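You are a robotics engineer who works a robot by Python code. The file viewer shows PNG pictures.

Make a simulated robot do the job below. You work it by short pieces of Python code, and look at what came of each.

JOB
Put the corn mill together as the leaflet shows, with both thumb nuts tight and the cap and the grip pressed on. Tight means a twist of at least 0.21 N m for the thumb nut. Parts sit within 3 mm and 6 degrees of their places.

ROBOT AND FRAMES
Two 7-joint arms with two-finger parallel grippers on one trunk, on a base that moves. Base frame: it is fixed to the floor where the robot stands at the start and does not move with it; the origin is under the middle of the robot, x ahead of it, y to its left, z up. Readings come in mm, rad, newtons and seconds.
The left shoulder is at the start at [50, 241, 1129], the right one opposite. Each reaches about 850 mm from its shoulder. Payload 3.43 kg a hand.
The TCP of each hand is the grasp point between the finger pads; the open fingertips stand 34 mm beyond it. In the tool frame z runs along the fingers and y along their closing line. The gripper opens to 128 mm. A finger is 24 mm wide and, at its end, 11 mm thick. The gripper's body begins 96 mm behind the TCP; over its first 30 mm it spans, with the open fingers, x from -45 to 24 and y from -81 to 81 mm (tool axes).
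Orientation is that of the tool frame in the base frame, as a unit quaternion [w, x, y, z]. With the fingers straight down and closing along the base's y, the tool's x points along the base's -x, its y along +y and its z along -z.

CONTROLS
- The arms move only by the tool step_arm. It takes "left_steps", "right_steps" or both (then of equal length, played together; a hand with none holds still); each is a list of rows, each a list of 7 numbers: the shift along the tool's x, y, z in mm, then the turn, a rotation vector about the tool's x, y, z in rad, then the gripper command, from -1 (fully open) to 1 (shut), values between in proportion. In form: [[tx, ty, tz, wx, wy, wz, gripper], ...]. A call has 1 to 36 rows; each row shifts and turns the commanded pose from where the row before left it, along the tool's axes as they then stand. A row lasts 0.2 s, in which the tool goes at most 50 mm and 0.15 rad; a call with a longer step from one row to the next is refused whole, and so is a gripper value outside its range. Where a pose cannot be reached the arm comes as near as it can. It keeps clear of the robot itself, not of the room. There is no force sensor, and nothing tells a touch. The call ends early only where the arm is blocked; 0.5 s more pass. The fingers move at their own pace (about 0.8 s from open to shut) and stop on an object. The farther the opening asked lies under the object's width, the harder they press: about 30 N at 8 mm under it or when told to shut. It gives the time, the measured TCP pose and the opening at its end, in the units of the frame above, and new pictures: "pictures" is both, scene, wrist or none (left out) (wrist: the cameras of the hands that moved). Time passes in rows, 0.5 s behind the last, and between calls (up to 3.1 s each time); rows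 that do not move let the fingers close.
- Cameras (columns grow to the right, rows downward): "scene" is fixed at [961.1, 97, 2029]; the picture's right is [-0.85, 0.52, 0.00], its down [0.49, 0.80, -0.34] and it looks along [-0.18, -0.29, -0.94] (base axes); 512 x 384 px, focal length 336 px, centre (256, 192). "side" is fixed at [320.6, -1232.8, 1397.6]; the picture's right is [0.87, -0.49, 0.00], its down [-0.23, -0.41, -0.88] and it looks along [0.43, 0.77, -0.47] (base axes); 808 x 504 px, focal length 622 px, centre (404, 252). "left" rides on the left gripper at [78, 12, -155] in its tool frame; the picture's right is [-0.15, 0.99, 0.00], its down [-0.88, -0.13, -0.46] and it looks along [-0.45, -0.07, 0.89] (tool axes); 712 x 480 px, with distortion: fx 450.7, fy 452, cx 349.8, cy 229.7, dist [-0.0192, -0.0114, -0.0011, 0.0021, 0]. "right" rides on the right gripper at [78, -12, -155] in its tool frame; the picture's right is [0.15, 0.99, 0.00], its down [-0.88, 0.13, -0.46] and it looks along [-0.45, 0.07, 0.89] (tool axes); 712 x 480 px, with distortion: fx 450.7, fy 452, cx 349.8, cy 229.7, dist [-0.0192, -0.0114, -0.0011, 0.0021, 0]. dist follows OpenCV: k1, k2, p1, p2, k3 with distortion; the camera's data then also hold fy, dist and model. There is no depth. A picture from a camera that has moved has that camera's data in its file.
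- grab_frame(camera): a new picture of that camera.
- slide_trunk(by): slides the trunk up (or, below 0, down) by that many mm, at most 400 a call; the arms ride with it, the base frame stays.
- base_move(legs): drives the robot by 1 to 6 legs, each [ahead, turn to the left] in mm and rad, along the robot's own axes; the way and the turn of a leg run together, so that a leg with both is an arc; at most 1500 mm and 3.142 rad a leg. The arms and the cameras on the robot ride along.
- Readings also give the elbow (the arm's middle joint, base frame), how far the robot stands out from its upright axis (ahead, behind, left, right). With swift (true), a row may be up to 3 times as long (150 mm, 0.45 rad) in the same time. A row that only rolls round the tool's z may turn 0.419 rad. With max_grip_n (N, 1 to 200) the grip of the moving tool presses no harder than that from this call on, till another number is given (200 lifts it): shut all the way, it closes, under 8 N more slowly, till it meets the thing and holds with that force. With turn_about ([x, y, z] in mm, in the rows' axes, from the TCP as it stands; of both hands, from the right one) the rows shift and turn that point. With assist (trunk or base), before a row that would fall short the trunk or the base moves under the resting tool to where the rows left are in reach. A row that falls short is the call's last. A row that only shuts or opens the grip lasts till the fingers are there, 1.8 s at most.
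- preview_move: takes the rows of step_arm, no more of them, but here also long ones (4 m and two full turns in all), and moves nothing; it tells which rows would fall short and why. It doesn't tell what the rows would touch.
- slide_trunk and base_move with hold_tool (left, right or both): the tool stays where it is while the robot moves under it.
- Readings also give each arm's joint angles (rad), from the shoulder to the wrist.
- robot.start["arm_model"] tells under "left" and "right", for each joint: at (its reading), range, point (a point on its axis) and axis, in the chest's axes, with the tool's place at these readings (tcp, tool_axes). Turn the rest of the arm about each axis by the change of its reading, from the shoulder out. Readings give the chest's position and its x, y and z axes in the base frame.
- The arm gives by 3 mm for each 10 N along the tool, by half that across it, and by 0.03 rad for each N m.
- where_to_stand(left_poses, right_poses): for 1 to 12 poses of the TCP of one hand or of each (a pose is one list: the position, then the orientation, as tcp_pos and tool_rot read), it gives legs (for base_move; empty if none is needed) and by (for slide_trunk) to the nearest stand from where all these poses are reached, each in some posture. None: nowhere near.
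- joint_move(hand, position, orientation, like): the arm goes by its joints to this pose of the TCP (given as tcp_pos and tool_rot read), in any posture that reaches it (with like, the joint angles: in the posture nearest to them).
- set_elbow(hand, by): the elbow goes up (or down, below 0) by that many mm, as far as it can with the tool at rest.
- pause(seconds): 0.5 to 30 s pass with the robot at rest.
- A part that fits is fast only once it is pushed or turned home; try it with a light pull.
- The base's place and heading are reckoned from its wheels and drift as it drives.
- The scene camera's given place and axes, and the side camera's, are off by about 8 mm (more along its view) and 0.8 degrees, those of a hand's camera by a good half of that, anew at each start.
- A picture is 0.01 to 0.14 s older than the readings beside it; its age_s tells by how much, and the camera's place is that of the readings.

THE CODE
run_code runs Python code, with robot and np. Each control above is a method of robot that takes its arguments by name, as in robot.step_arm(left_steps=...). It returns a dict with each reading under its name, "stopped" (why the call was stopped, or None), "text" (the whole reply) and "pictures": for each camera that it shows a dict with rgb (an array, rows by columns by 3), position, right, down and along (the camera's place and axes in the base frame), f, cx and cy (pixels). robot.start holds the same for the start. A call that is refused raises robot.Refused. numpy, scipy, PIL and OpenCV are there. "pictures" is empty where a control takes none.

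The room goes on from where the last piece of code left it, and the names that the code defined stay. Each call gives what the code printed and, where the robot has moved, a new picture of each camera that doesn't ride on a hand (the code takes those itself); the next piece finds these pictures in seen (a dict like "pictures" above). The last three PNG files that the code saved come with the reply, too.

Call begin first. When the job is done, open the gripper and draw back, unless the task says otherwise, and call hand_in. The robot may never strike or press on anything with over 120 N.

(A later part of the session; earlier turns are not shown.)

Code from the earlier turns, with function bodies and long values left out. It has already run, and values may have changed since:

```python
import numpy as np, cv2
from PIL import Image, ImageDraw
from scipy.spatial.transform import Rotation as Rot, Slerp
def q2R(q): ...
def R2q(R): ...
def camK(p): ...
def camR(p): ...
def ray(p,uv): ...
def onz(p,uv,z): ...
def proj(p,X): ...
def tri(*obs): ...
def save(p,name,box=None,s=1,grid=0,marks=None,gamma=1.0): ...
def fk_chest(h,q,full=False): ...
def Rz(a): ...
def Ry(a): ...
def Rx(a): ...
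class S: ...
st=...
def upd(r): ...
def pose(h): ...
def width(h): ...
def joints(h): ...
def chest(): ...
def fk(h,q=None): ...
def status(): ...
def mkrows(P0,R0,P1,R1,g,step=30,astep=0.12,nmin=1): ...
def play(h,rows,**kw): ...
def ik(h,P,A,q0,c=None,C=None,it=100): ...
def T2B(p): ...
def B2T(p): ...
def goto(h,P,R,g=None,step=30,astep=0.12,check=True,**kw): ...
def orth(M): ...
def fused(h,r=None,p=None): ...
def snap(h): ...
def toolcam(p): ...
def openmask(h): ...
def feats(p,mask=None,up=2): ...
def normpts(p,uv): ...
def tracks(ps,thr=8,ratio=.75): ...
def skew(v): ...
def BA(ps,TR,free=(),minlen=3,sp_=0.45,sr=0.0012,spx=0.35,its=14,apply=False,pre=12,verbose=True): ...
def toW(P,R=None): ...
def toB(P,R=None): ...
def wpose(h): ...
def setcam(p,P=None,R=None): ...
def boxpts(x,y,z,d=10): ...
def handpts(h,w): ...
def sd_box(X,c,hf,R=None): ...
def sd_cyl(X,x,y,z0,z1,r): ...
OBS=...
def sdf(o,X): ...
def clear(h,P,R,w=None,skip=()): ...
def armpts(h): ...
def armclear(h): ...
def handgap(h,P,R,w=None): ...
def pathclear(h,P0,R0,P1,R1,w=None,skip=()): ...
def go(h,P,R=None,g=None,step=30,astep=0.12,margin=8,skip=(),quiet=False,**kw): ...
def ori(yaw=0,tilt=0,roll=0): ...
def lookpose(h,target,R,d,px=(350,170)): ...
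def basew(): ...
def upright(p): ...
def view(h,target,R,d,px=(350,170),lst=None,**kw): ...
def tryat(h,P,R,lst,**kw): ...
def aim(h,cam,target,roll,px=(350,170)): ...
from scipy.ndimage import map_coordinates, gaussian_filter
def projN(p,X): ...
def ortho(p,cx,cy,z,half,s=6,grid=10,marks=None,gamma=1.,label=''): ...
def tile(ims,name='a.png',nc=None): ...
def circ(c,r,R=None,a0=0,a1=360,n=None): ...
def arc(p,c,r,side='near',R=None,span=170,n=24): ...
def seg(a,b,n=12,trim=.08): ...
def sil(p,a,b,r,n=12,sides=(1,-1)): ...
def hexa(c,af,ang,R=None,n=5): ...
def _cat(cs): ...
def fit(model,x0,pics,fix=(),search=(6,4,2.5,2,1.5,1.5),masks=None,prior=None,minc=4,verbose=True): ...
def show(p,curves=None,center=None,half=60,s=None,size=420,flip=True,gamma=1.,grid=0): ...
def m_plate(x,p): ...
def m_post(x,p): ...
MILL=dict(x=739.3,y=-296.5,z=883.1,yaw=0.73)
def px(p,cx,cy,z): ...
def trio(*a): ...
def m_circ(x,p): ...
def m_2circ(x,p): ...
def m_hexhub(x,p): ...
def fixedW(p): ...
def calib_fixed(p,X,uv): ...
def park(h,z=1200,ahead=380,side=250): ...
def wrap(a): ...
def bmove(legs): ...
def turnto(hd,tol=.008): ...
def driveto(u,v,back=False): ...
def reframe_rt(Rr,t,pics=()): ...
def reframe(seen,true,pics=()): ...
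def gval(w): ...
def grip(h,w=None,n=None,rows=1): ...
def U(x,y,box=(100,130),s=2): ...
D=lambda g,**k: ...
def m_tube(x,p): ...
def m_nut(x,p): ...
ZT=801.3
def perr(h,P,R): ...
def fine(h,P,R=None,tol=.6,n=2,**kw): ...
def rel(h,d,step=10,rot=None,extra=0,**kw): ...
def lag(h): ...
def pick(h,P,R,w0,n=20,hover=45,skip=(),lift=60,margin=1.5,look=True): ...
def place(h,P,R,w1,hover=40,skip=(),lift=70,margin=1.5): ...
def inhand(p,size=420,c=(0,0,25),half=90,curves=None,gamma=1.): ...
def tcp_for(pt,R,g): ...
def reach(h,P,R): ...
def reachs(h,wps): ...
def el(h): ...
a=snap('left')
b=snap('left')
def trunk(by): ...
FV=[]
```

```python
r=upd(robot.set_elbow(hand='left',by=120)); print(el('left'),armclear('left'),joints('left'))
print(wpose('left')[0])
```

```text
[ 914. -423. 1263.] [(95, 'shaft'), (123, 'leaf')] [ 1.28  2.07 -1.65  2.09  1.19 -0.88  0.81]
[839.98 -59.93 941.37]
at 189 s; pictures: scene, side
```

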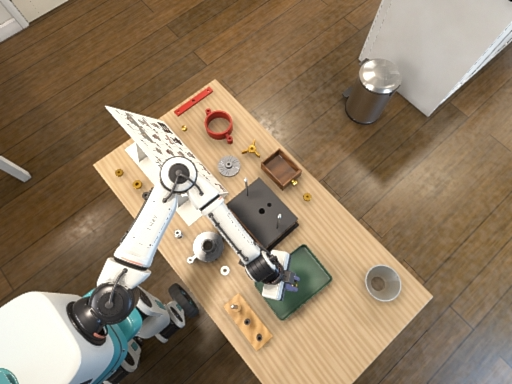

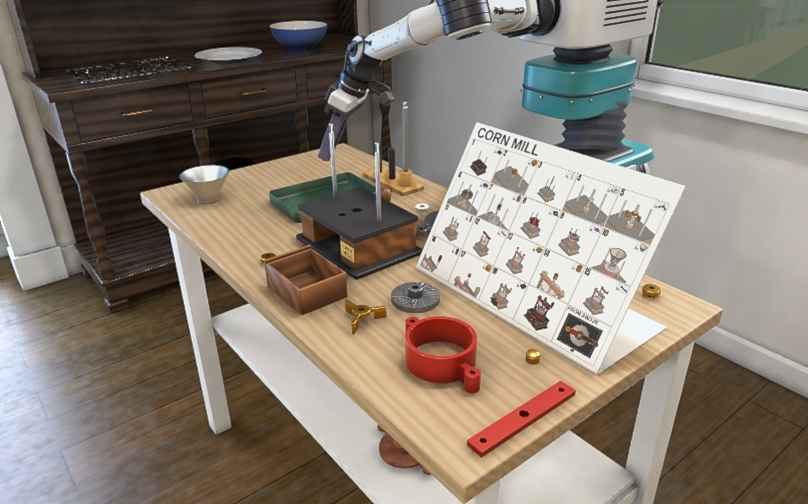

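```python
lib10=r'''
def elbow(h,by):
    r=upd(robot.set_elbow(hand=h,by=by)); print('elbow',toW(st.r[h+'_elbow']).round(),armclear(h),joints(h))
def predict_arm(h,P0,R0,P1,R1):
    q=joints(h); c,C=chest(); rv=Rot.from_matrix(R0.T@R1).as_rotvec(); n=int(max(1,np.linalg.norm(P1-P0)/40,np.linalg.norm(rv)/.15)); worst=(999,'')
    for s in np.linspace(0,1,n+1)[1:]:
        q,e=ik(h,*toB(P0+(P1-P0)*s,R0@Rot.from_rotvec(rv*s).as_matrix()),q,it=15)
        pts=np.array([toW(c+C@p) for p in fk_chest(h,q,True)[2]]); X=np.vstack([np.linspace(pts[1],pts[3],12),np.linspace(pts[3],pts[5],12)])
        worst=min(worst,min((round(float(sdf(o,X).min())-60),k) for k,o in OBS.items()))
    return worst,q,pts[3]
def go(h,P,R=None,g=None,step=30,astep=0.12,margin=8,skip=(),quiet=False,armmin=20,**kw):
    P=np.array(P,float); P0,R0=wpose(h)
    if R is None: R=st.cmd[h][1] if h in st.cmd else R0
    if margin is not None:
        c=pathclear(h,P0,R0,P,R,skip=skip)
        if c[0]<margin: raise RuntimeError(f'too close {c}')
        a=predict_arm(h,P0,R0,P,R)
        if a[0][0]<armmin: raise RuntimeError(f'arm would be close {a}')
    if g is not None: st.g[h]=g
    rows=mkrows(P0,R0,P,R,st.g[h],step,astep)
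    if len(rows)<=36:
        t=robot.preview_move(**{h+'_steps':rows})['text']
        if 'every row is in reach' not in t: raise RuntimeError('PREVIEW: '+t)
    i=0
    while i<len(rows):
        k=2 if armclear(h)[0][0]<70 else 5
        r=play(h,rows[i:i+k],**kw); i+=k
        if r['stopped']: raise RuntimeError('stopped')
        if armclear(h)[0][0]<armmin-5: st.cmd.pop(h,None); raise RuntimeError(f'arm close {armclear(h)}')
    P1,R1=wpose(h); st.cmd[h]=(P,R)
    a=np.linalg.norm(Rot.from_matrix(R1.T@R).as_rotvec())
    if not quiet and (np.linalg.norm(P1-P)>3 or a>.02): print('go err',P1-P,round(a,3))
    return r
def soft_close(h,size,n=18):
    grip(h,size+7); w=grip(h,None,6)
    if abs(w-size)>4: raise RuntimeError(f'unexpected width {w}')
    return grip(h,None,n)
def touch(h,maxd,step=1.,lim=1.3,d=(0,0,-1),verbose=True):
    "go along d in small steps till the arm gives by lim mm"
    d=np.array(d,float); P0=wpose(h)[0]; tr=[]; s=0; hit=False
    while s<maxd-1e-6:
        ds=min(step,maxd-s); s+=ds; rel(h,d*ds,5); m=(wpose(h)[0]-P0)@d; tr.append((round(s,1),round(s-m,1)))
        if s-m>lim: hit=True; break
    if verbose: print('touch',[(float(a),float(b)) for a,b in tr],'HIT' if hit else 'free','pos',wpose(h)[0])
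    return hit
def pick(h,P,R,size,w0=None,n=18,hover=40,skip=(),lift=50,margin=1.0,close=True):
    P=np.array(P,float); grip(h,w0 or size+24)
    fine(h,P+[0,0,hover],R,skip=skip,n=1)
    c=pathclear(h,P+[0,0,hover],R,P,R,skip=skip)
    if c[0]<margin: raise RuntimeError(f'too close {c}')
    rel(h,[0,0,-hover+5],10); e,a=fine(h,P+[0,0,5],R,margin=None,n=1); print('at',rel(h,[0,0,-5],5),a)
    pa=snap(h)
    if not close: return pa
    w=soft_close(h,size,n); p0=snap(h); print('width',w,'grasp pose',p0['P'],'lag',lag(h))
    if lift: rel(h,[0,0,6],3); rel(h,[0,0,lift-6],15)
    p1=snap(h); print('width',width(h)); return pa,p0,p1
'''
open('lib10.py','w').write(lib10); exec(lib10)
elbow('left',80)
t=OBS.pop('tray'); Rt=Rz(np.radians(-2.5)); ct=np.array([807,-47,814.])
for k,(c,hf) in enumerate([((117,0,0),(3,82,14)),((-117,0,0),(3,82,14)),((0,79,0),(120,3,14)),((0,-79,0),(120,3,14))]): OBS[f'tray{k}']=('box',ct+Rt@np.array(c),hf,Rt)
OBS.pop('nut2')
R=ori(160,12); P=tcp_for((790,-5,817+3),R,(0,0,24))
go('left',P+[0,0,60],R); print(fine('left',P+[0,0,5],R,margin=3),el('left'),armclear('left'))
touch('left',9,1.); tile([inhand(snap('left'))])
```

```text
elbow [ 916. -375. 1341.] [(93, 'shaft'), (146, 'postL')] [ 0.64  2.11 -1.28  2.09  1.25 -0.57  0.97]
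(array([0.91, 0.12, 1.19]), array([ 7.51, -2.49, -7.76])) [ 886. -285. 1225.] [(105, 'shaft'), (114, 'postL')]
touch [(1.0, -0.1), (2.0, -0.8), (3.0, 0.2), (4.0, -0.2), (5.0, 0.2), (6.0, 1.0), (7.0, 2.0)] HIT pos [794.75  -6.83 844.7 ]
at 198 s; pictures: scene, side, a.png
```

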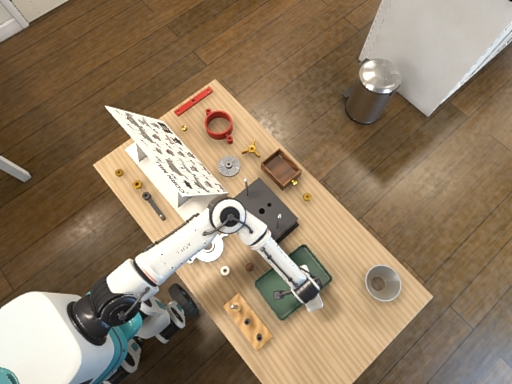

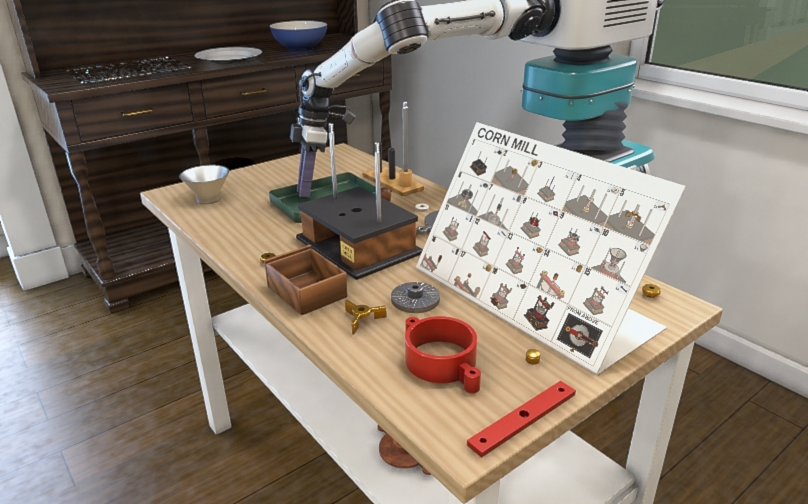

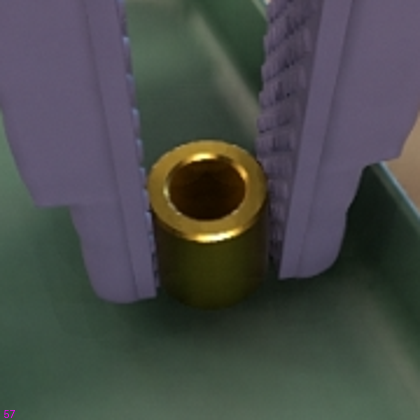

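```python
rel('left',[0,0,6],3); rel('left',[0,-15,0],8)
hit=touch('left',8,1.)
if hit:
    rel('left',[0,0,1.5],2); grip('left',33); a=snap('left'); rel('left',[0,0,70],15); b=snap('left')
    tile([inhand(a),inhand(b,half=150)]); print(onz(b,(350,120),827))
```

```text
touch [(1.0, -0.4), (2.0, 0.5), (3.0, 0.0), (4.0, 0.3), (5.0, 1.0), (6.0, 1.9)] HIT pos [795.22 -22.95 844.98]
[798.16 -25.79 827.  ]
at 204 s; pictures: scene, side, a.png
```

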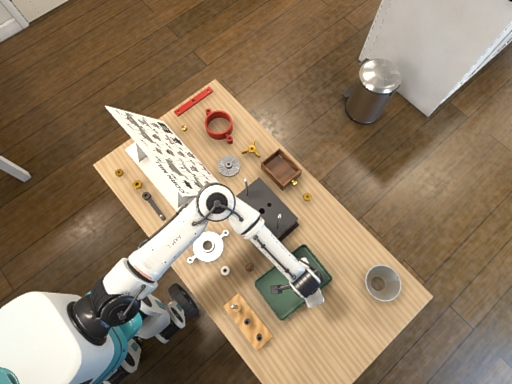

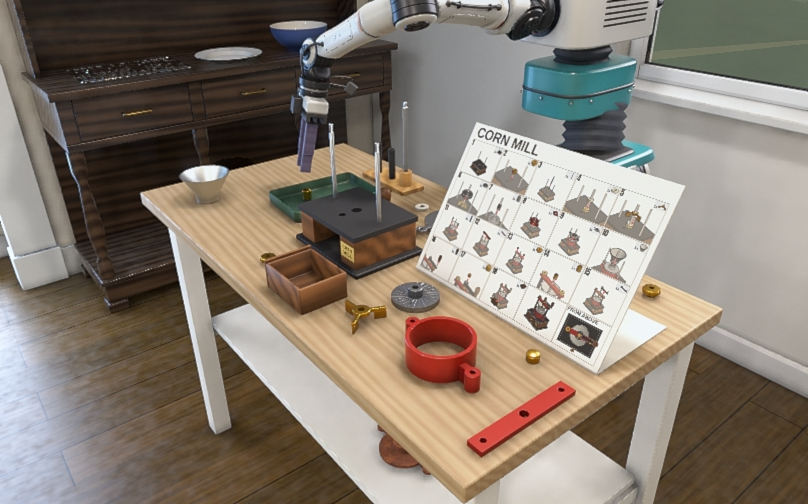

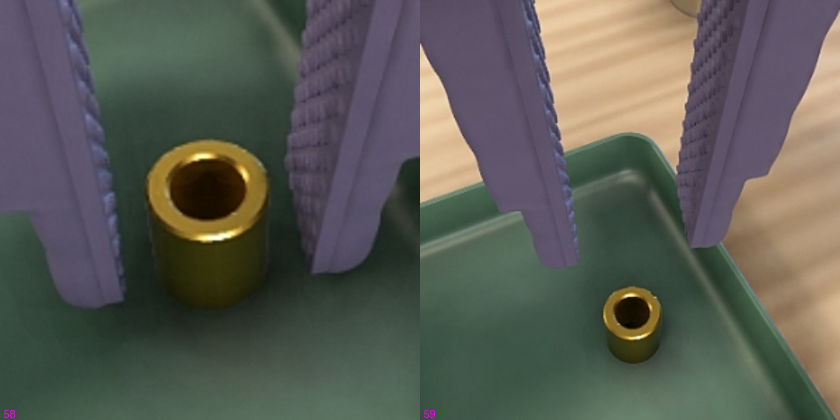

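```python
OBS['sleeve']=('cyl',790,-21,805,829,11)
def retract():
    P,R=wpose('left'); go('left',[P[0],P[1],1120],ori(150,12)); bx,by,bh=basew(); go('left',[1150,by+380,1160],ori(105,10)); print(el('left'),armclear('left'),joints('left'))
retract(); bmove([[-870,0]]); print(basew())
grip('left',128); FV=[]
go('left',[1110,-830,1000],ori(125,10))
a=view('left',(1040,-760,810),ori(150,5),280,lst=FV); print(el('left'),armclear('left'))
b=view('left',(1040,-760,810),ori(115,22),270,lst=FV); print(el('left'),armclear('left'))
tile([ortho(p,1030,-730,816,(60,110),3,20) for p in FV])
```

```text
[ 966. -227. 1421.] [(240, 'shaft'), (268, 'leaf')] [-0.25  2.27  0.58  2.11  2.12 -1.34  1.06]
(np.float64(1442.9420388825852), np.float64(-1200.5306095104825), np.float64(1.561045849664073))
pic 60 [1061.14 -775.01  925.5 ]
[ 964. -993. 1341.] [(106, 'leaf'), (229, 'leafrib2')]
pic 61 [1060.16 -807.83  905.39]
[  941. -1026.  1338.] [(104, 'leaf'), (224, 'leafrib2')]
at 223 s; pictures: scene, side, a.png
```

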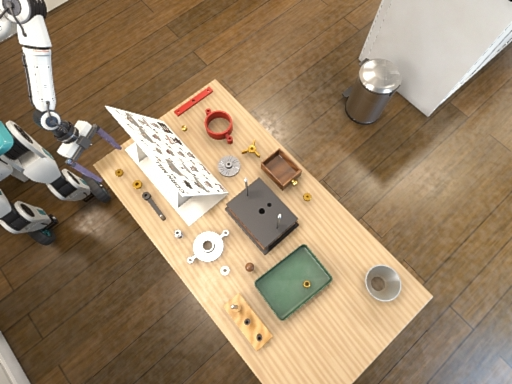

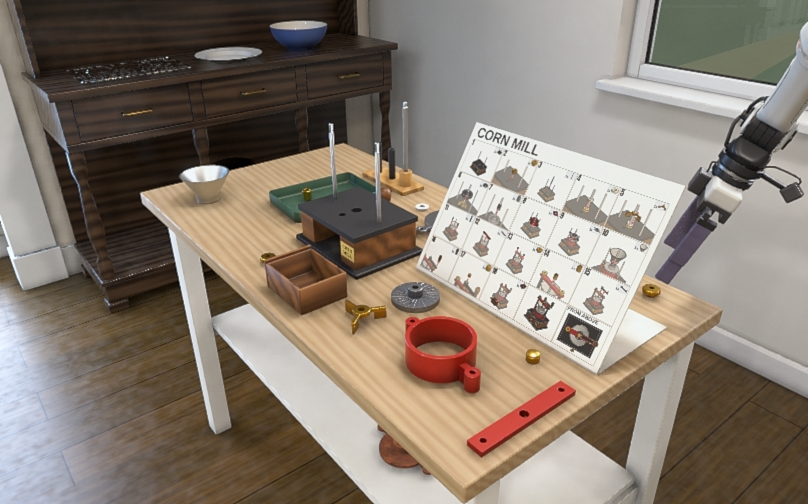

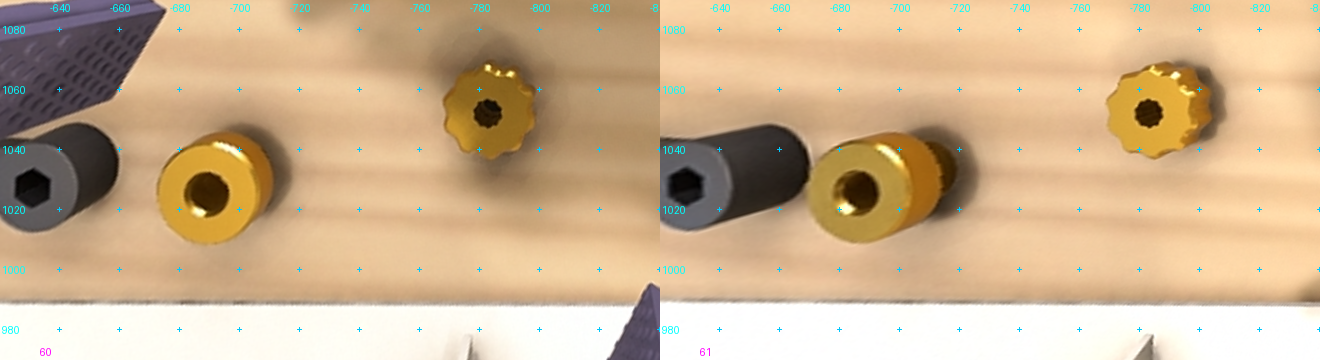

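```python
lib11=r'''
def nut_angle(p,x,y,z,far=True):
    "angle (deg, mod 36) of a lobe, from the outline on the side away from the camera"
    a=np.arange(0,360,2.); v=p['position']-np.array([x,y,z]); a0=np.degrees(np.arctan2(v[1],v[0]))+180
    a=a0+np.arange(-72,72,2.); rr=np.arange(12,17.5,.1)
    X=np.stack([x+rr[None]*np.cos(np.radians(a))[:,None],y+rr[None]*np.sin(np.radians(a))[:,None],np.full((len(a),len(rr)),z)],-1); uv=projN(p,X)
    im=gaussian_filter(p['rgb'].astype(np.float32),(.5,.5,0)); V=np.stack([map_coordinates(im[...,c],[uv[...,1],uv[...,0]],order=1) for c in range(3)],-1)
    G=np.linalg.norm(V[:,6:]-V[:,:-6],axis=2); r=rr[3:-3][G.argmax(1)]
    c=((r-r.mean())*np.exp(1j*np.radians(a*10))).mean()*2
    return round(float(np.degrees(np.angle(c))/10%36),1),round(float(r.mean()),2),round(float(abs(c)),2)
def m_nut2(x,p):
    c=np.array([x['x'],x['y'],x['z']]); v=p['position']-c; a0=np.arctan2(v[1],v[0])+np.pi; a=a0+np.radians(np.arange(-90,91,4.))
    if 'a0' in x: a=np.radians(x['a0']+np.arange(-90,91,4.))
    f=lambda a:c+(x['r']+x['amp']*np.cos(10*(a-np.radians(x['a']))))[:,None]*np.c_[np.cos(a),np.sin(a),0*a]
    X=f(a);T=f(a+.001)-X;T/=np.linalg.norm(T,axis=1)[:,None]; return [(X,T),circ(c,x['r2'],n=36)]
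'''
open('lib11.py','w').write(lib11); exec(lib11)
x_n=fit(m_circ,dict(x=1052,y=-783,z=816,r=4.5),FV)
an=[nut_angle(p,x_n['x'],x_n['y'],x_n['z']) for p in FV]; print(an)
x_n=fit(m_nut2,dict(x=x_n['x'],y=x_n['y'],z=x_n['z'],r=14.5,amp=.6,a=an[0][0],r2=4.5),FV,search=(2,1.5,1.5))
x_b=fit(m_tube,dict(x=1026.5,y=-694,z=823,r=16.75,r2=7.3,h=10),FV)
# heading so that the closing line passes between lobes
hd=[(x_n['a']+18-90+36*k)%360 for k in range(10)]; hd=min(hd,key=lambda a:abs(a-125)); print('heading',hd)
R=ori(hd,0); P=np.array([x_n['x'],x_n['y'],ZT+3.5+34])
go('left',P+[10,0,70],R)
ps=pick('left',P,R,29.5,n=20); tile([inhand(p) for p in ps])
```

```text
x=1051.96 y=-782.52 z=815.43 r=4.64 | inl 96/96 rms 0.29
[(2.3, 14.6, 0.78), (2.3, 14.09, 0.65)]
x=1051.87 y=-782.40 z=814.85 r=14.70 amp=0.70 a=2.21(±1.08) r2=4.64 | inl 149/164 rms 0.43
x=1027.78 y=-692.18 z=821.54 r=16.85 r2=7.32 h=10.35 | inl 167/168 rms 0.33
heading 110.21487883700269
at [ 0.31 -0.19 -1.39] [ 0.53 -0.19 -0.52]
width 29.0 grasp pose [1051.74 -781.89  837.55] lag [ 0.32  0.19 -1.12]
width 29.0
at 236 s; pictures: scene, side, a.png
```

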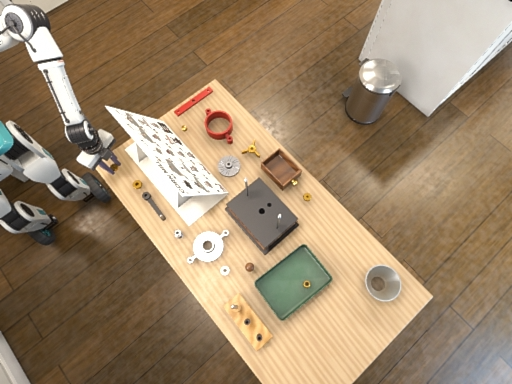

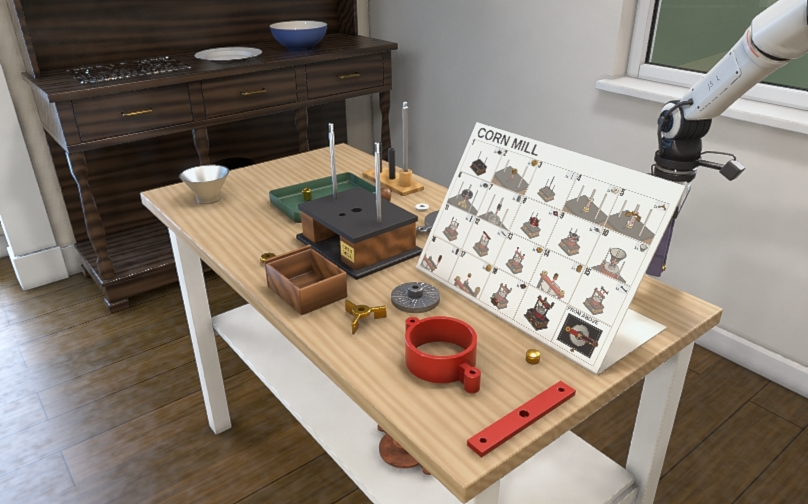

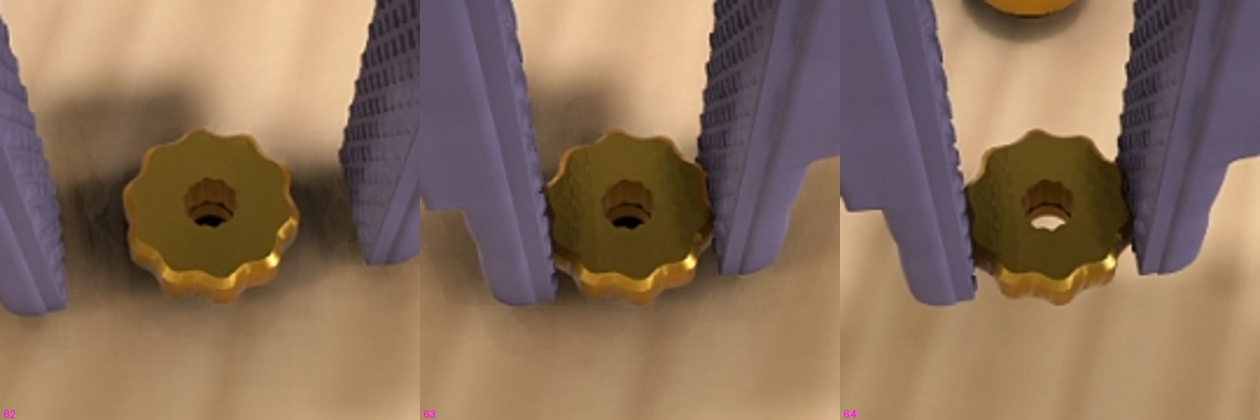

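```python
zg=ps[1]['P'][2]
def out_and_drive(d):
    P,R=wpose('left'); bx,by,bh=basew(); tilt=R
    go('left',[1130,P[1],P[2]+40],R); go('left',[1150,by+390,1160],R); bmove([[d,0]]); print(np.round(basew(),3),el('left'),width('left'))
out_and_drive(870)
R=ori(150,0)
go('left',[900,0,1130],R); go('left',[760,-40,960],R); a=snap('left'); print(el('left'),armclear('left'))
ortho(a,780,-40,806,(120,150),3,20).save('a.png')
```

```text
[1447.85 -322.06    1.55] [ 992. -180. 1427.] 29.0
[ 903. -293. 1284.] [(154, 'postL'), (194, 'leaf')]
at 249 s; pictures: scene, side, a.png
```

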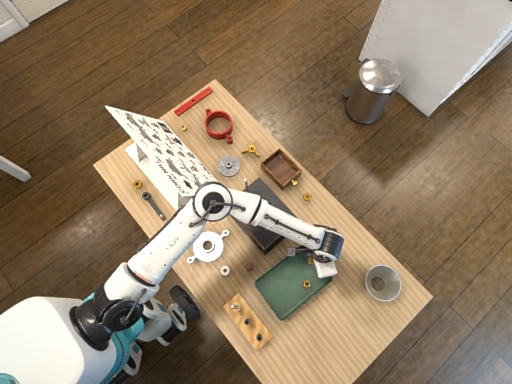

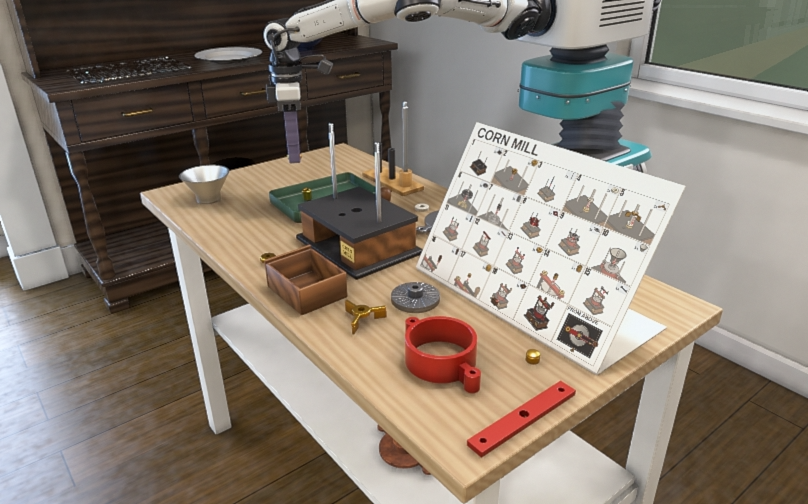

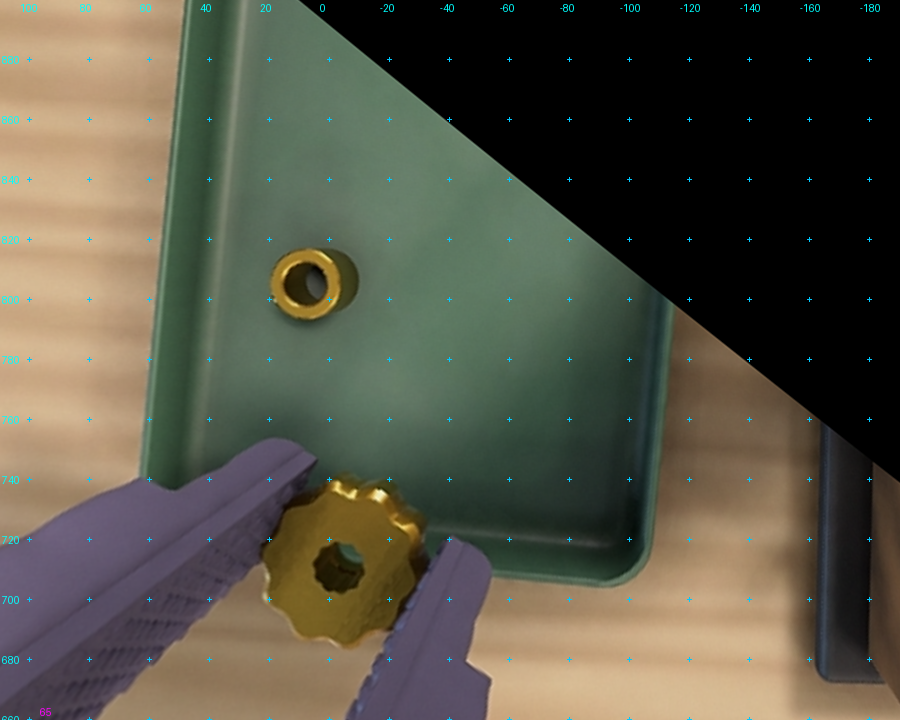

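```python
def reframe1(seen,true,deg,pics=()):
    Rr=Rz(np.radians(deg)); reframe_rt(Rr,np.r_[true,0]-Rr@np.r_[seen,0],pics)
reframe1((806,1),(790,-21),1.3,[a])
def setdown(h,P,R,wopen,maxd=9,above=5,lift=70,hover=50,margin=2,skip=()):
    P=np.array(P,float); go(h,P+[0,0,hover],R,skip=skip); go(h,P+[0,0,above],R,margin=margin,step=12,skip=skip); fine(h,P+[0,0,above],R,margin=None,n=1)
    if not touch(h,maxd,1.): raise RuntimeError('no touch')
    rel(h,[0,0,1.3],2); grip(h,wopen); a=snap(h); rel(h,[0,0,lift],15); return a,snap(h)
R=ori(172,0)
ps=setdown('left',(742,-28,zg+4.7),R,41)
tile([inhand(ps[0]),inhand(ps[1],half=150)])
```

```text
reframe yaw deg 1.3 base [1437.9  -331.79    1.57]
touch [(1.0, 0.6), (2.0, 0.0), (3.0, -0.9), (4.0, -0.5), (5.0, -0.9), (6.0, -0.1), (7.0, 0.0), (8.0, 1.1), (9.0, 2.8)] HIT pos [742.47 -28.66 842.11]
at 260 s; pictures: scene, side, a.png
```

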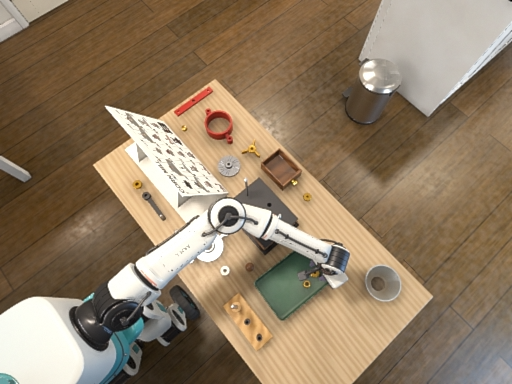

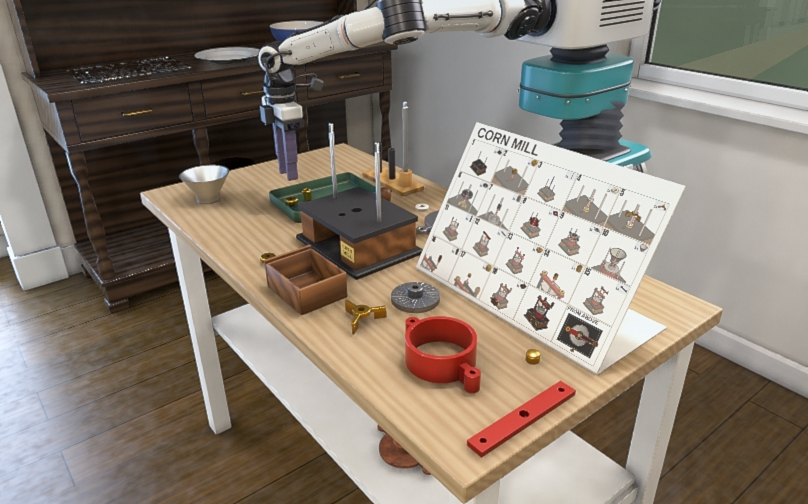

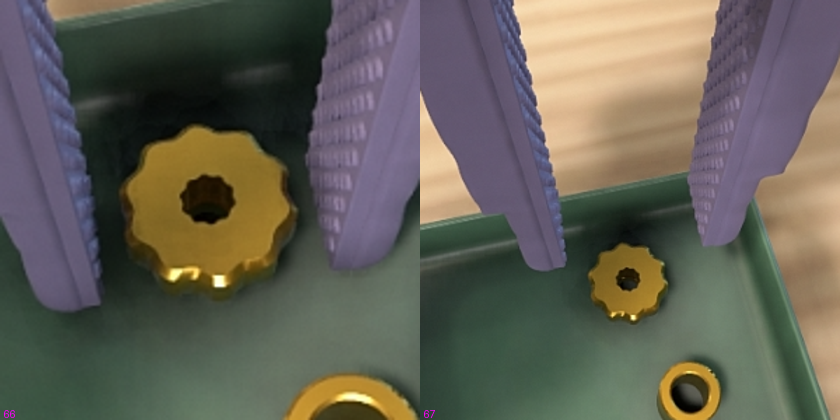

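```python
OBS['nut2']=('cyl',742,-28,805,821,15.5)
retract(); bmove([[-720,0]]); print(basew())
grip('left',128); FV=[]
go('left',[1120,-660,1000],ori(125,10))
a=view('left',(1020,-610,810),ori(160,8),290,lst=FV)
b=view('left',(1020,-610,810),ori(120,25),280,lst=FV); print(el('left'),armclear('left'))
tile([ortho(p,1020,-610,821,(60,115),3,20) for p in FV])
```

```text
[ 965. -218. 1425.] [(234, 'shaft'), (276, 'leaf')] [-0.23  2.27  0.56  2.11  2.12 -1.34  1.06]
(np.float64(1438.5815634506093), np.float64(-1041.4507765263184), np.float64(1.5607377515772276))
pic 68 [1053.2  -625.19  932.87]
pic 69 [1049.77 -666.43  909.7 ]
[ 939. -868. 1352.] [(99, 'leaf'), (207, 'leafrib2')]
at 279 s; pictures: scene, side, a.png
```

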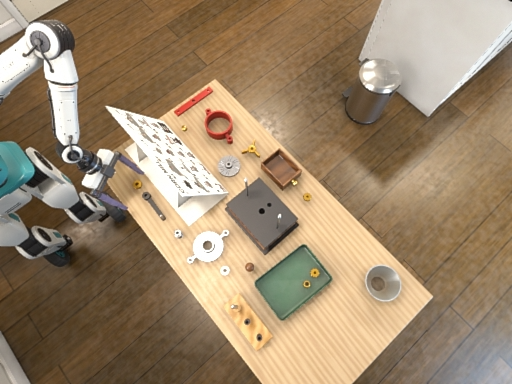

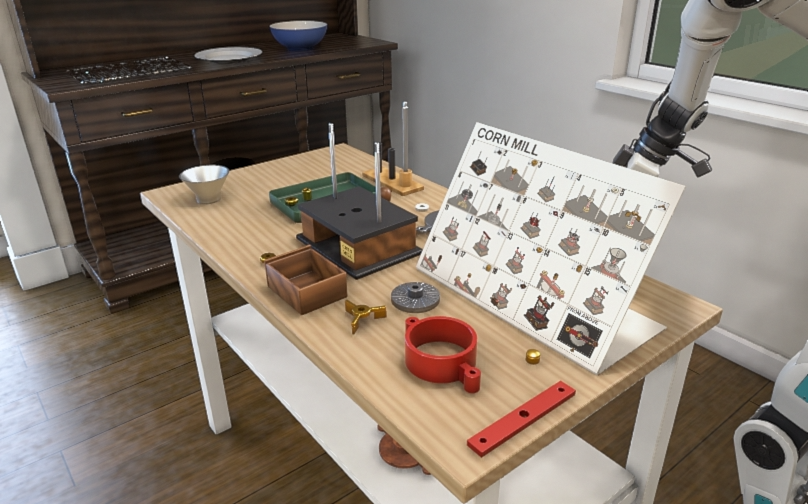

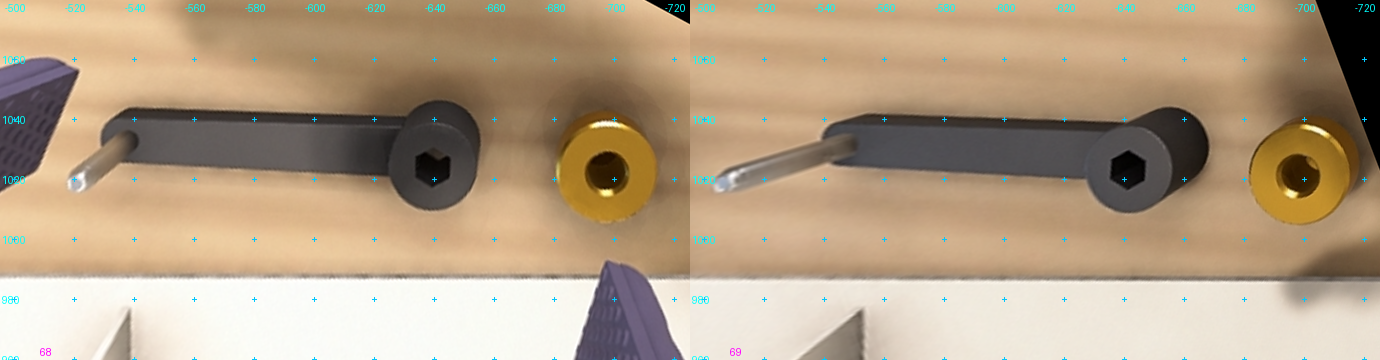

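```python
x_c=fit(lambda x,p:m_hexhub(x,p)+[arc(p,(x['x'],x['y'],x['z0']),x['r'],span=120)],dict(x=1023.5,y=-640,z=820.5,r=14.7,af=11.4,a=-2,z0=801),FV)
pt=trio((a,1018.5,-521,821),(b,1019,-506.5,821)); print('pin top',pt)
hd=np.degrees(np.arctan2(pt[0][1]-x_c['y'],pt[0][0]-x_c['x'])); print(hd,np.hypot(pt[0][1]-x_c['y'],pt[0][0]-x_c['x']))
R=ori(hd,0); P=np.array([x_c['x'],x_c['y'],805.5+34])
OBS['leafback']=('box',(880,-660,801),(105,212,2))
go('left',P+[25,0,65],R)
ps=pick('left',P,R,30,w0=42,n=30,lift=40); tile([inhand(p,half=130) for p in ps])
```

```text
x=1022.82 y=-638.94 z=818.24 r=14.99 af=11.65 a=-1.71(±4.07) z0=798.70 | inl 178/204 rms 0.46
pin top (array([1026.53, -530.8 ,  837.36]), [0.1, 0.1])
88.0318170427066 108.20175680260468
at [-0.73  0.36 -0.32] [ 2.61 -0.35  0.62]
width 30.5 grasp pose [1022.31 -638.81  839.31] lag [-0.53  0.1  -0.23]
width 30.5
at 293 s; pictures: scene, side, a.png
```

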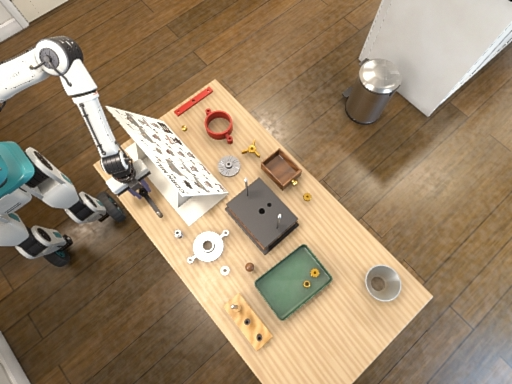

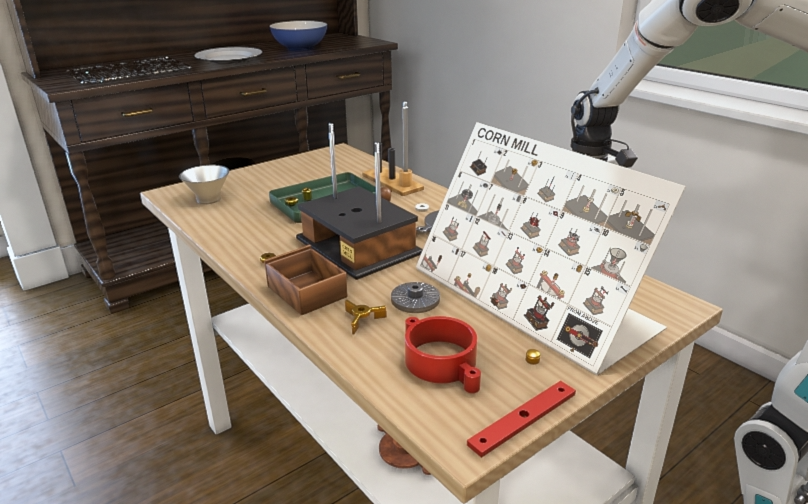

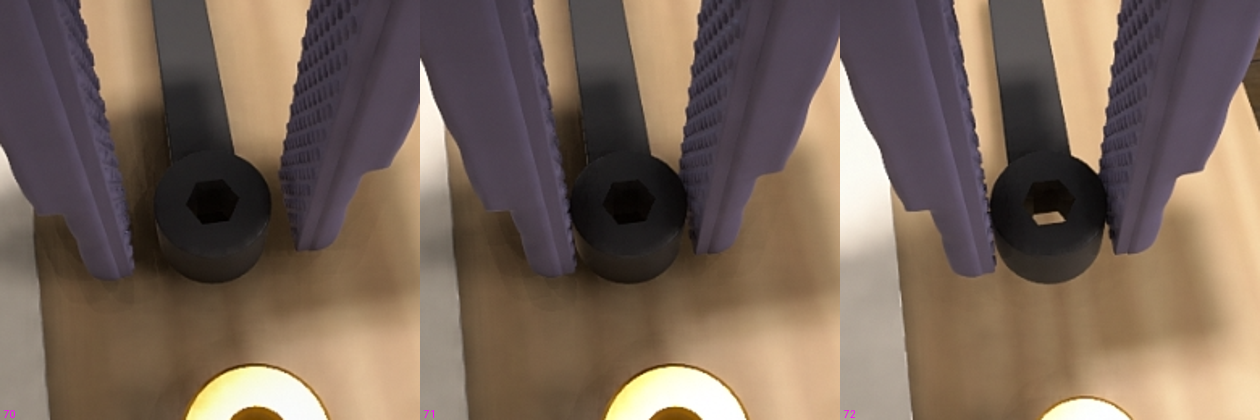

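```python
zg=ps[1]['P'][2]
out_and_drive(690)
R=ori(150,0)
go('left',[930,-10,1160],R); R=ori(178,0); go('left',[860,-70,1120],R); go('left',[850,-70,960],R); a=snap('left'); print(el('left'),armclear('left'),joints('left'))
ortho(a,800,-50,806,(130,150),2.5,20).save('a.png')
```

```text
[1450.06 -365.11    1.55] [ 996. -219. 1429.] 30.5
[ 915. -337. 1319.] [(158, 'shaft'), (173, 'postL')] [ 0.48  1.95 -0.93  1.7   1.88 -1.14  1.37]
at 308 s; pictures: scene, side, a.png
```

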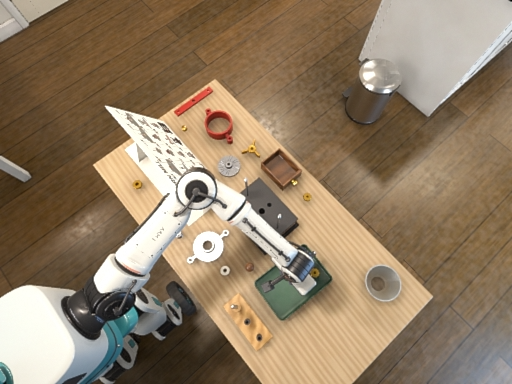

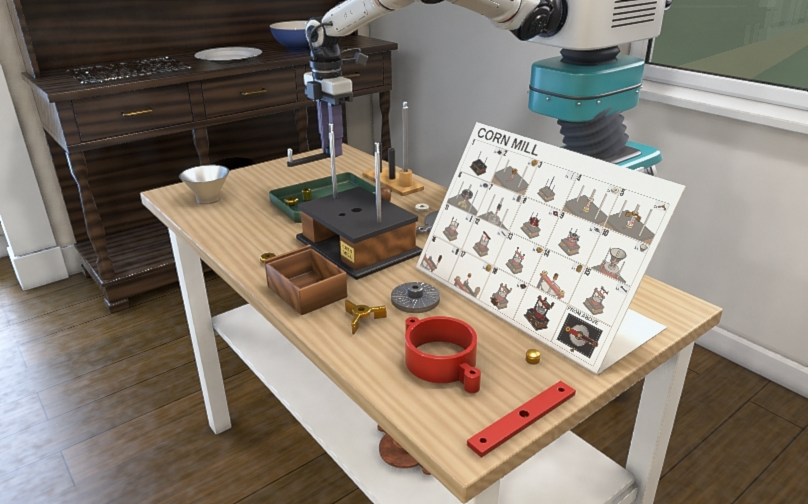

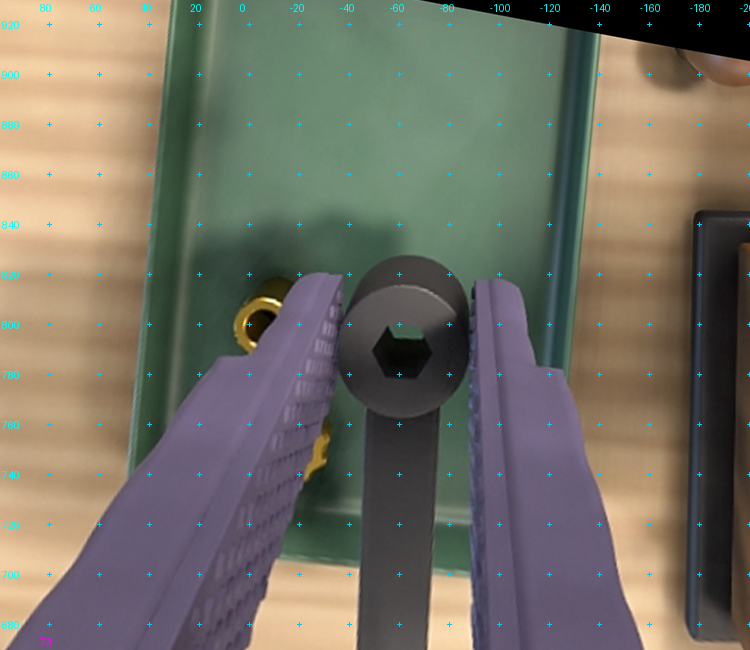

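```python
reframe1((845,-178),(825,-184.5),1.7,[a]); print(onz(a,projN(dict(a),[790,-21,806]),806))
R=ori(177,0)
ps=setdown('left',(848,-78,zg+5.2),R,42,maxd=11,above=6)
tile([inhand(ps[0],half=150),inhand(ps[1],half=200)])
```

```text
reframe yaw deg 1.7 base [1435.4  -352.98    1.58]
[790. -21. 806.]
touch [(1.0, 0.6), (2.0, 0.6), (3.0, 0.1), (4.0, 0.6), (5.0, 0.3), (6.0, 1.0), (7.0, 1.1), (8.0, 0.7), (9.0, 0.6), (10.0, 1.9)] HIT pos [848.56 -79.27 842.67]
at 320 s; pictures: scene, side, a.png
```

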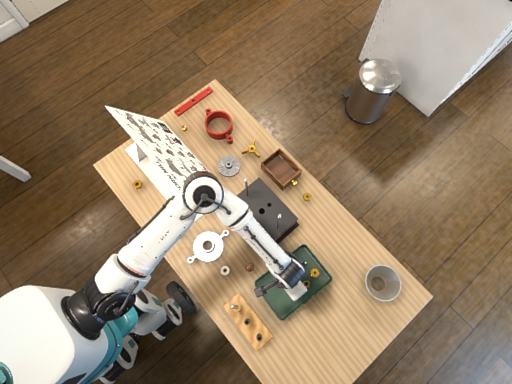

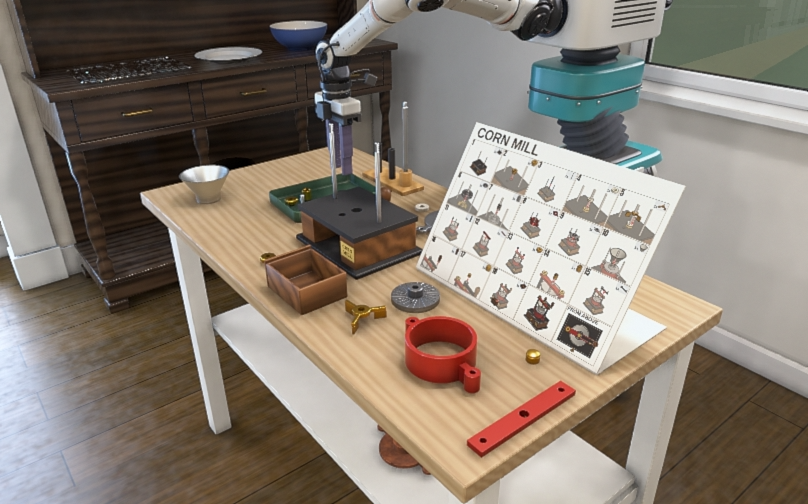

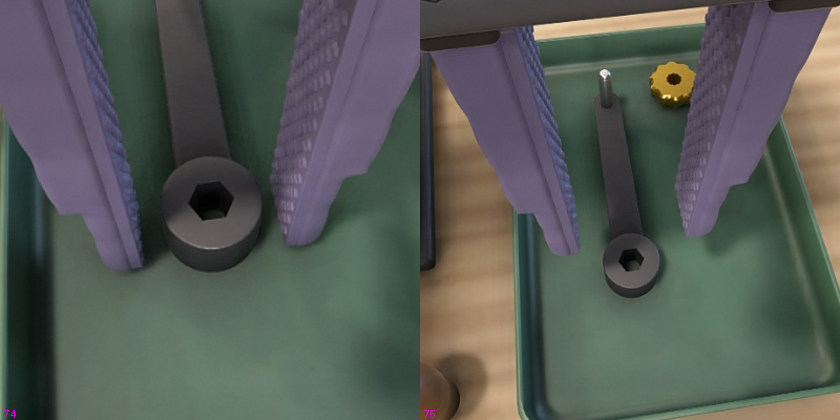

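```python
OBS['crank']=('box',(800,-75,815),(65,16,11)); OBS['crankpin']=('cyl',740,-72,805,843,4)
go('left',[850,-80,1120],ori(150,5)); bmove([[-170,0]]); print(basew(),el('left'))
grip('left',128); FV=[]
for tg,o,d in [((880,-200,830),ori(125,5),420),((900,-190,830),ori(110,25),300),((900,-200,830),ori(160,12),300),((760,-290,890),ori(175,25),400)]:
    P=lookpose('left',tg,o,d)
    try:
        if d==400: go('left',wpose('left')[0]*[1,1,0]+[0,-40,1090],ori(170,20))
    except RuntimeError as e: print(e)
    view('left',tg,o,d,lst=FV,margin=15); print(el('left'),armclear('left'))
tile([Image.fromarray(upright(p)[110:]) for p in FV],nc=2)
```

```text
(np.float64(1435.5839772609631), np.float64(-521.9089541441987), np.float64(1.5768252024799068)) [ 932. -551. 1373.]
pic 76 [ 920.17 -273.53 1072.98]
[ 939. -589. 1363.] [(193, 'leaf'), (263, 'shaft')]
skip (900, -190, 830) [ 923.37 -264.18  944.01] too close (13.1, 'cam', 'leaf', np.float64(1.0))
[ 939. -589. 1363.] [(193, 'leaf'), (263, 'shaft')]
pic 77 [ 945.88 -220.32  958.56]
[ 894. -498. 1302.] [(124, 'shaft'), (128, 'leaf')]
pic 78 [ 906.12 -311.11 1075.54]
[ 964. -601. 1391.] [(191, 'leaf'), (256, 'shaft')]
at 332 s; pictures: scene, side, a.png
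```

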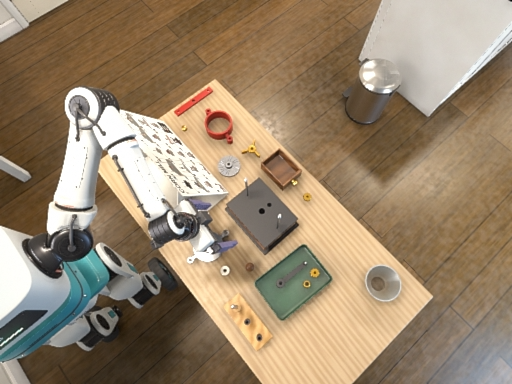

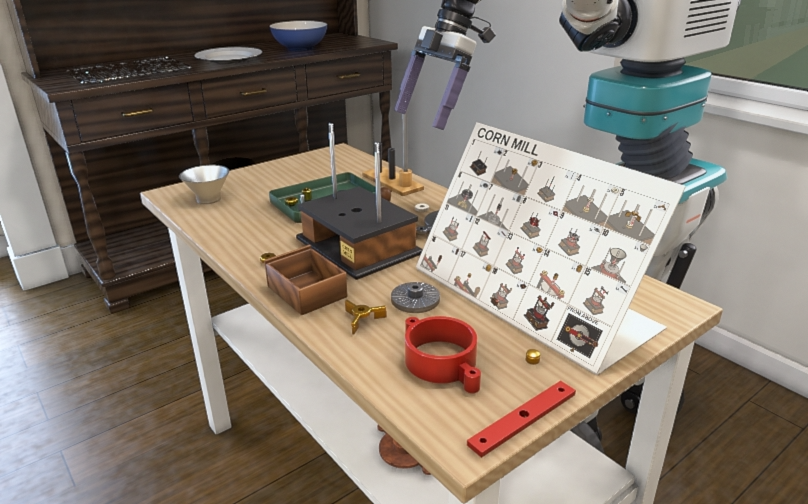

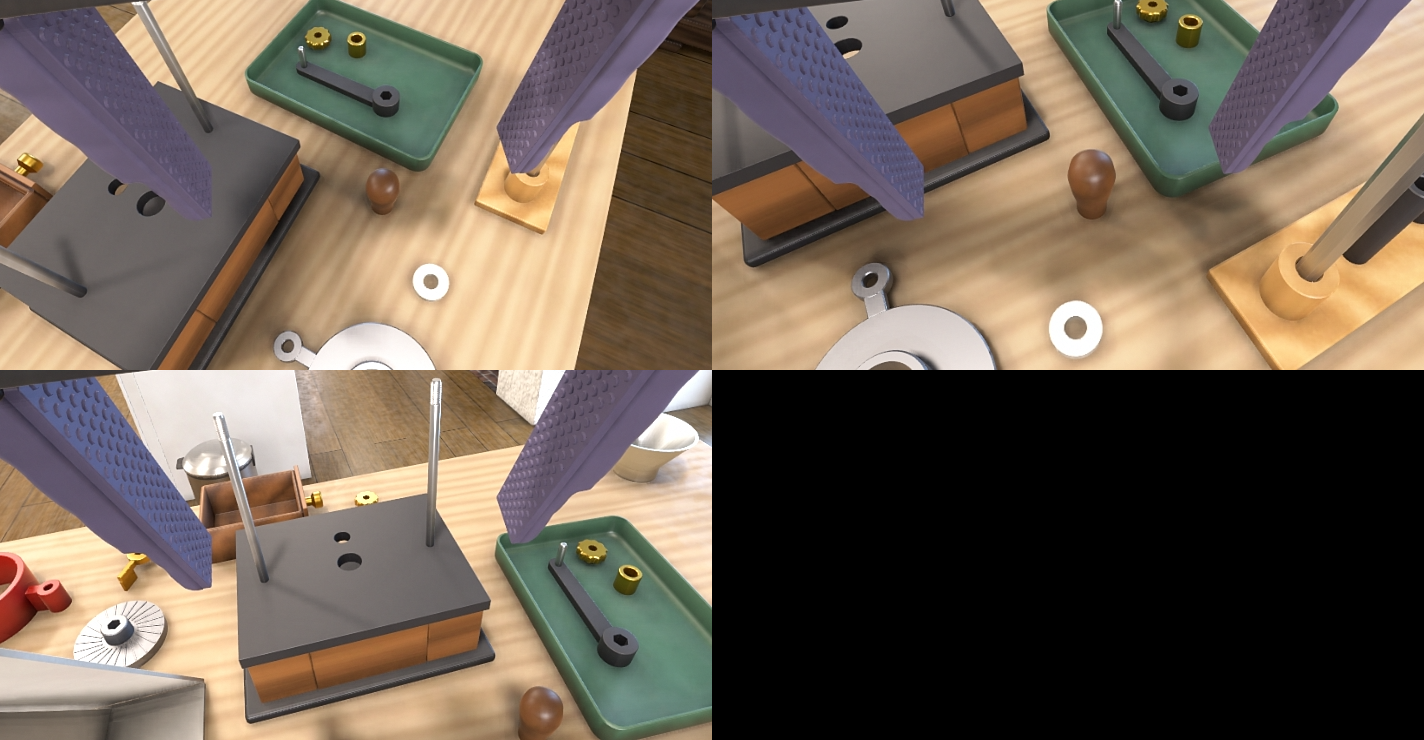

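```python
lib12=r'''
def mill_curves(x,p,holes=True,posts=(890,1020),plate=True):
    R=Rz(np.radians(x['yaw'])); c=np.array([x['x'],x['y'],x['z']]); L=lambda a,b,z=0:c+R@np.array([a,b,z]); cs=[]
    if holes: cs+=[circ(c,11.37,n=32),circ(L(-34.93,0),8,n=20)]
    if plate:
        V=[(77.5,102.6),(-77.5,102.6),(-77.5,-102.6),(77.5,-102.6)]
        for i in range(4): cs.append(seg(L(*V[i]),L(*V[(i+1)%4]),24,.04))
    if posts:
        for k in(-1,1): cs+=sil(p,L(0,78*k,posts[0]-883.1),L(0,78*k,posts[1]-883.1),3.95,20)
    return cs
def locmill(pics,x0=None,apply=True,usez=False,search=(8,6,4,2.5,2,1.5,1.5),fix=(),**kw):
    x=fit(lambda x,p:mill_curves(x,p,**kw),dict(MILL,**(x0 or {})),pics,search=search,fix=fix)
    if apply:
        Rr=Rz(np.radians(MILL['yaw']-x['yaw'])); t=np.array([MILL['x'],MILL['y'],0])-Rr@np.array([x['x'],x['y'],0])
        if usez: t[2]=MILL['z']-x['z']
        reframe_rt(Rr,t,pics)
    return x
'''
open('lib12.py','w').write(lib12); exec(lib12)
a,b,c=FV
print(onz(c,U(349,561-370+110,(0,0),1),883))
g=onz(c,U(349,561-370+110,(0,0),1),883)
x=locmill(FV,dict(x=g[0],y=g[1]))
tile([show(p,mill_curves(MILL,p),size=480) for p in (a,c)]+[show(b,None,(892,-178,828),45,size=480,grid=10)])
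x_w=fit(m_2circ,dict(zip('xyz',tri((a,U(431,282+110,(0,0),1)),(b,U(1075-712,328+110,(0,0),1)))[0]),r=16,r2=6.7),[a,b])
print(tri((a,U(383,184+110,(0,0),1)),(b,U(1092-712,171+110,(0,0),1)),(c,U(541,706-370+110,(0,0),1))))
```

```text
[ 739.95 -297.42  883.  ]
x=741.31 y=-297.51 z=883.49 yaw=0.38 | inl 369/684 rms 0.41
reframe yaw deg 0.35 base [1434.93 -516.65    1.58]
x=964.10 y=-233.56 z=810.62(±0.51) r=15.80 r2=6.59 | inl 192/192 rms 0.29
(array([ 892.55, -182.91,  846.42]), [0.54, 0.82, 1.15])
at 332 s; pictures: a.png
```

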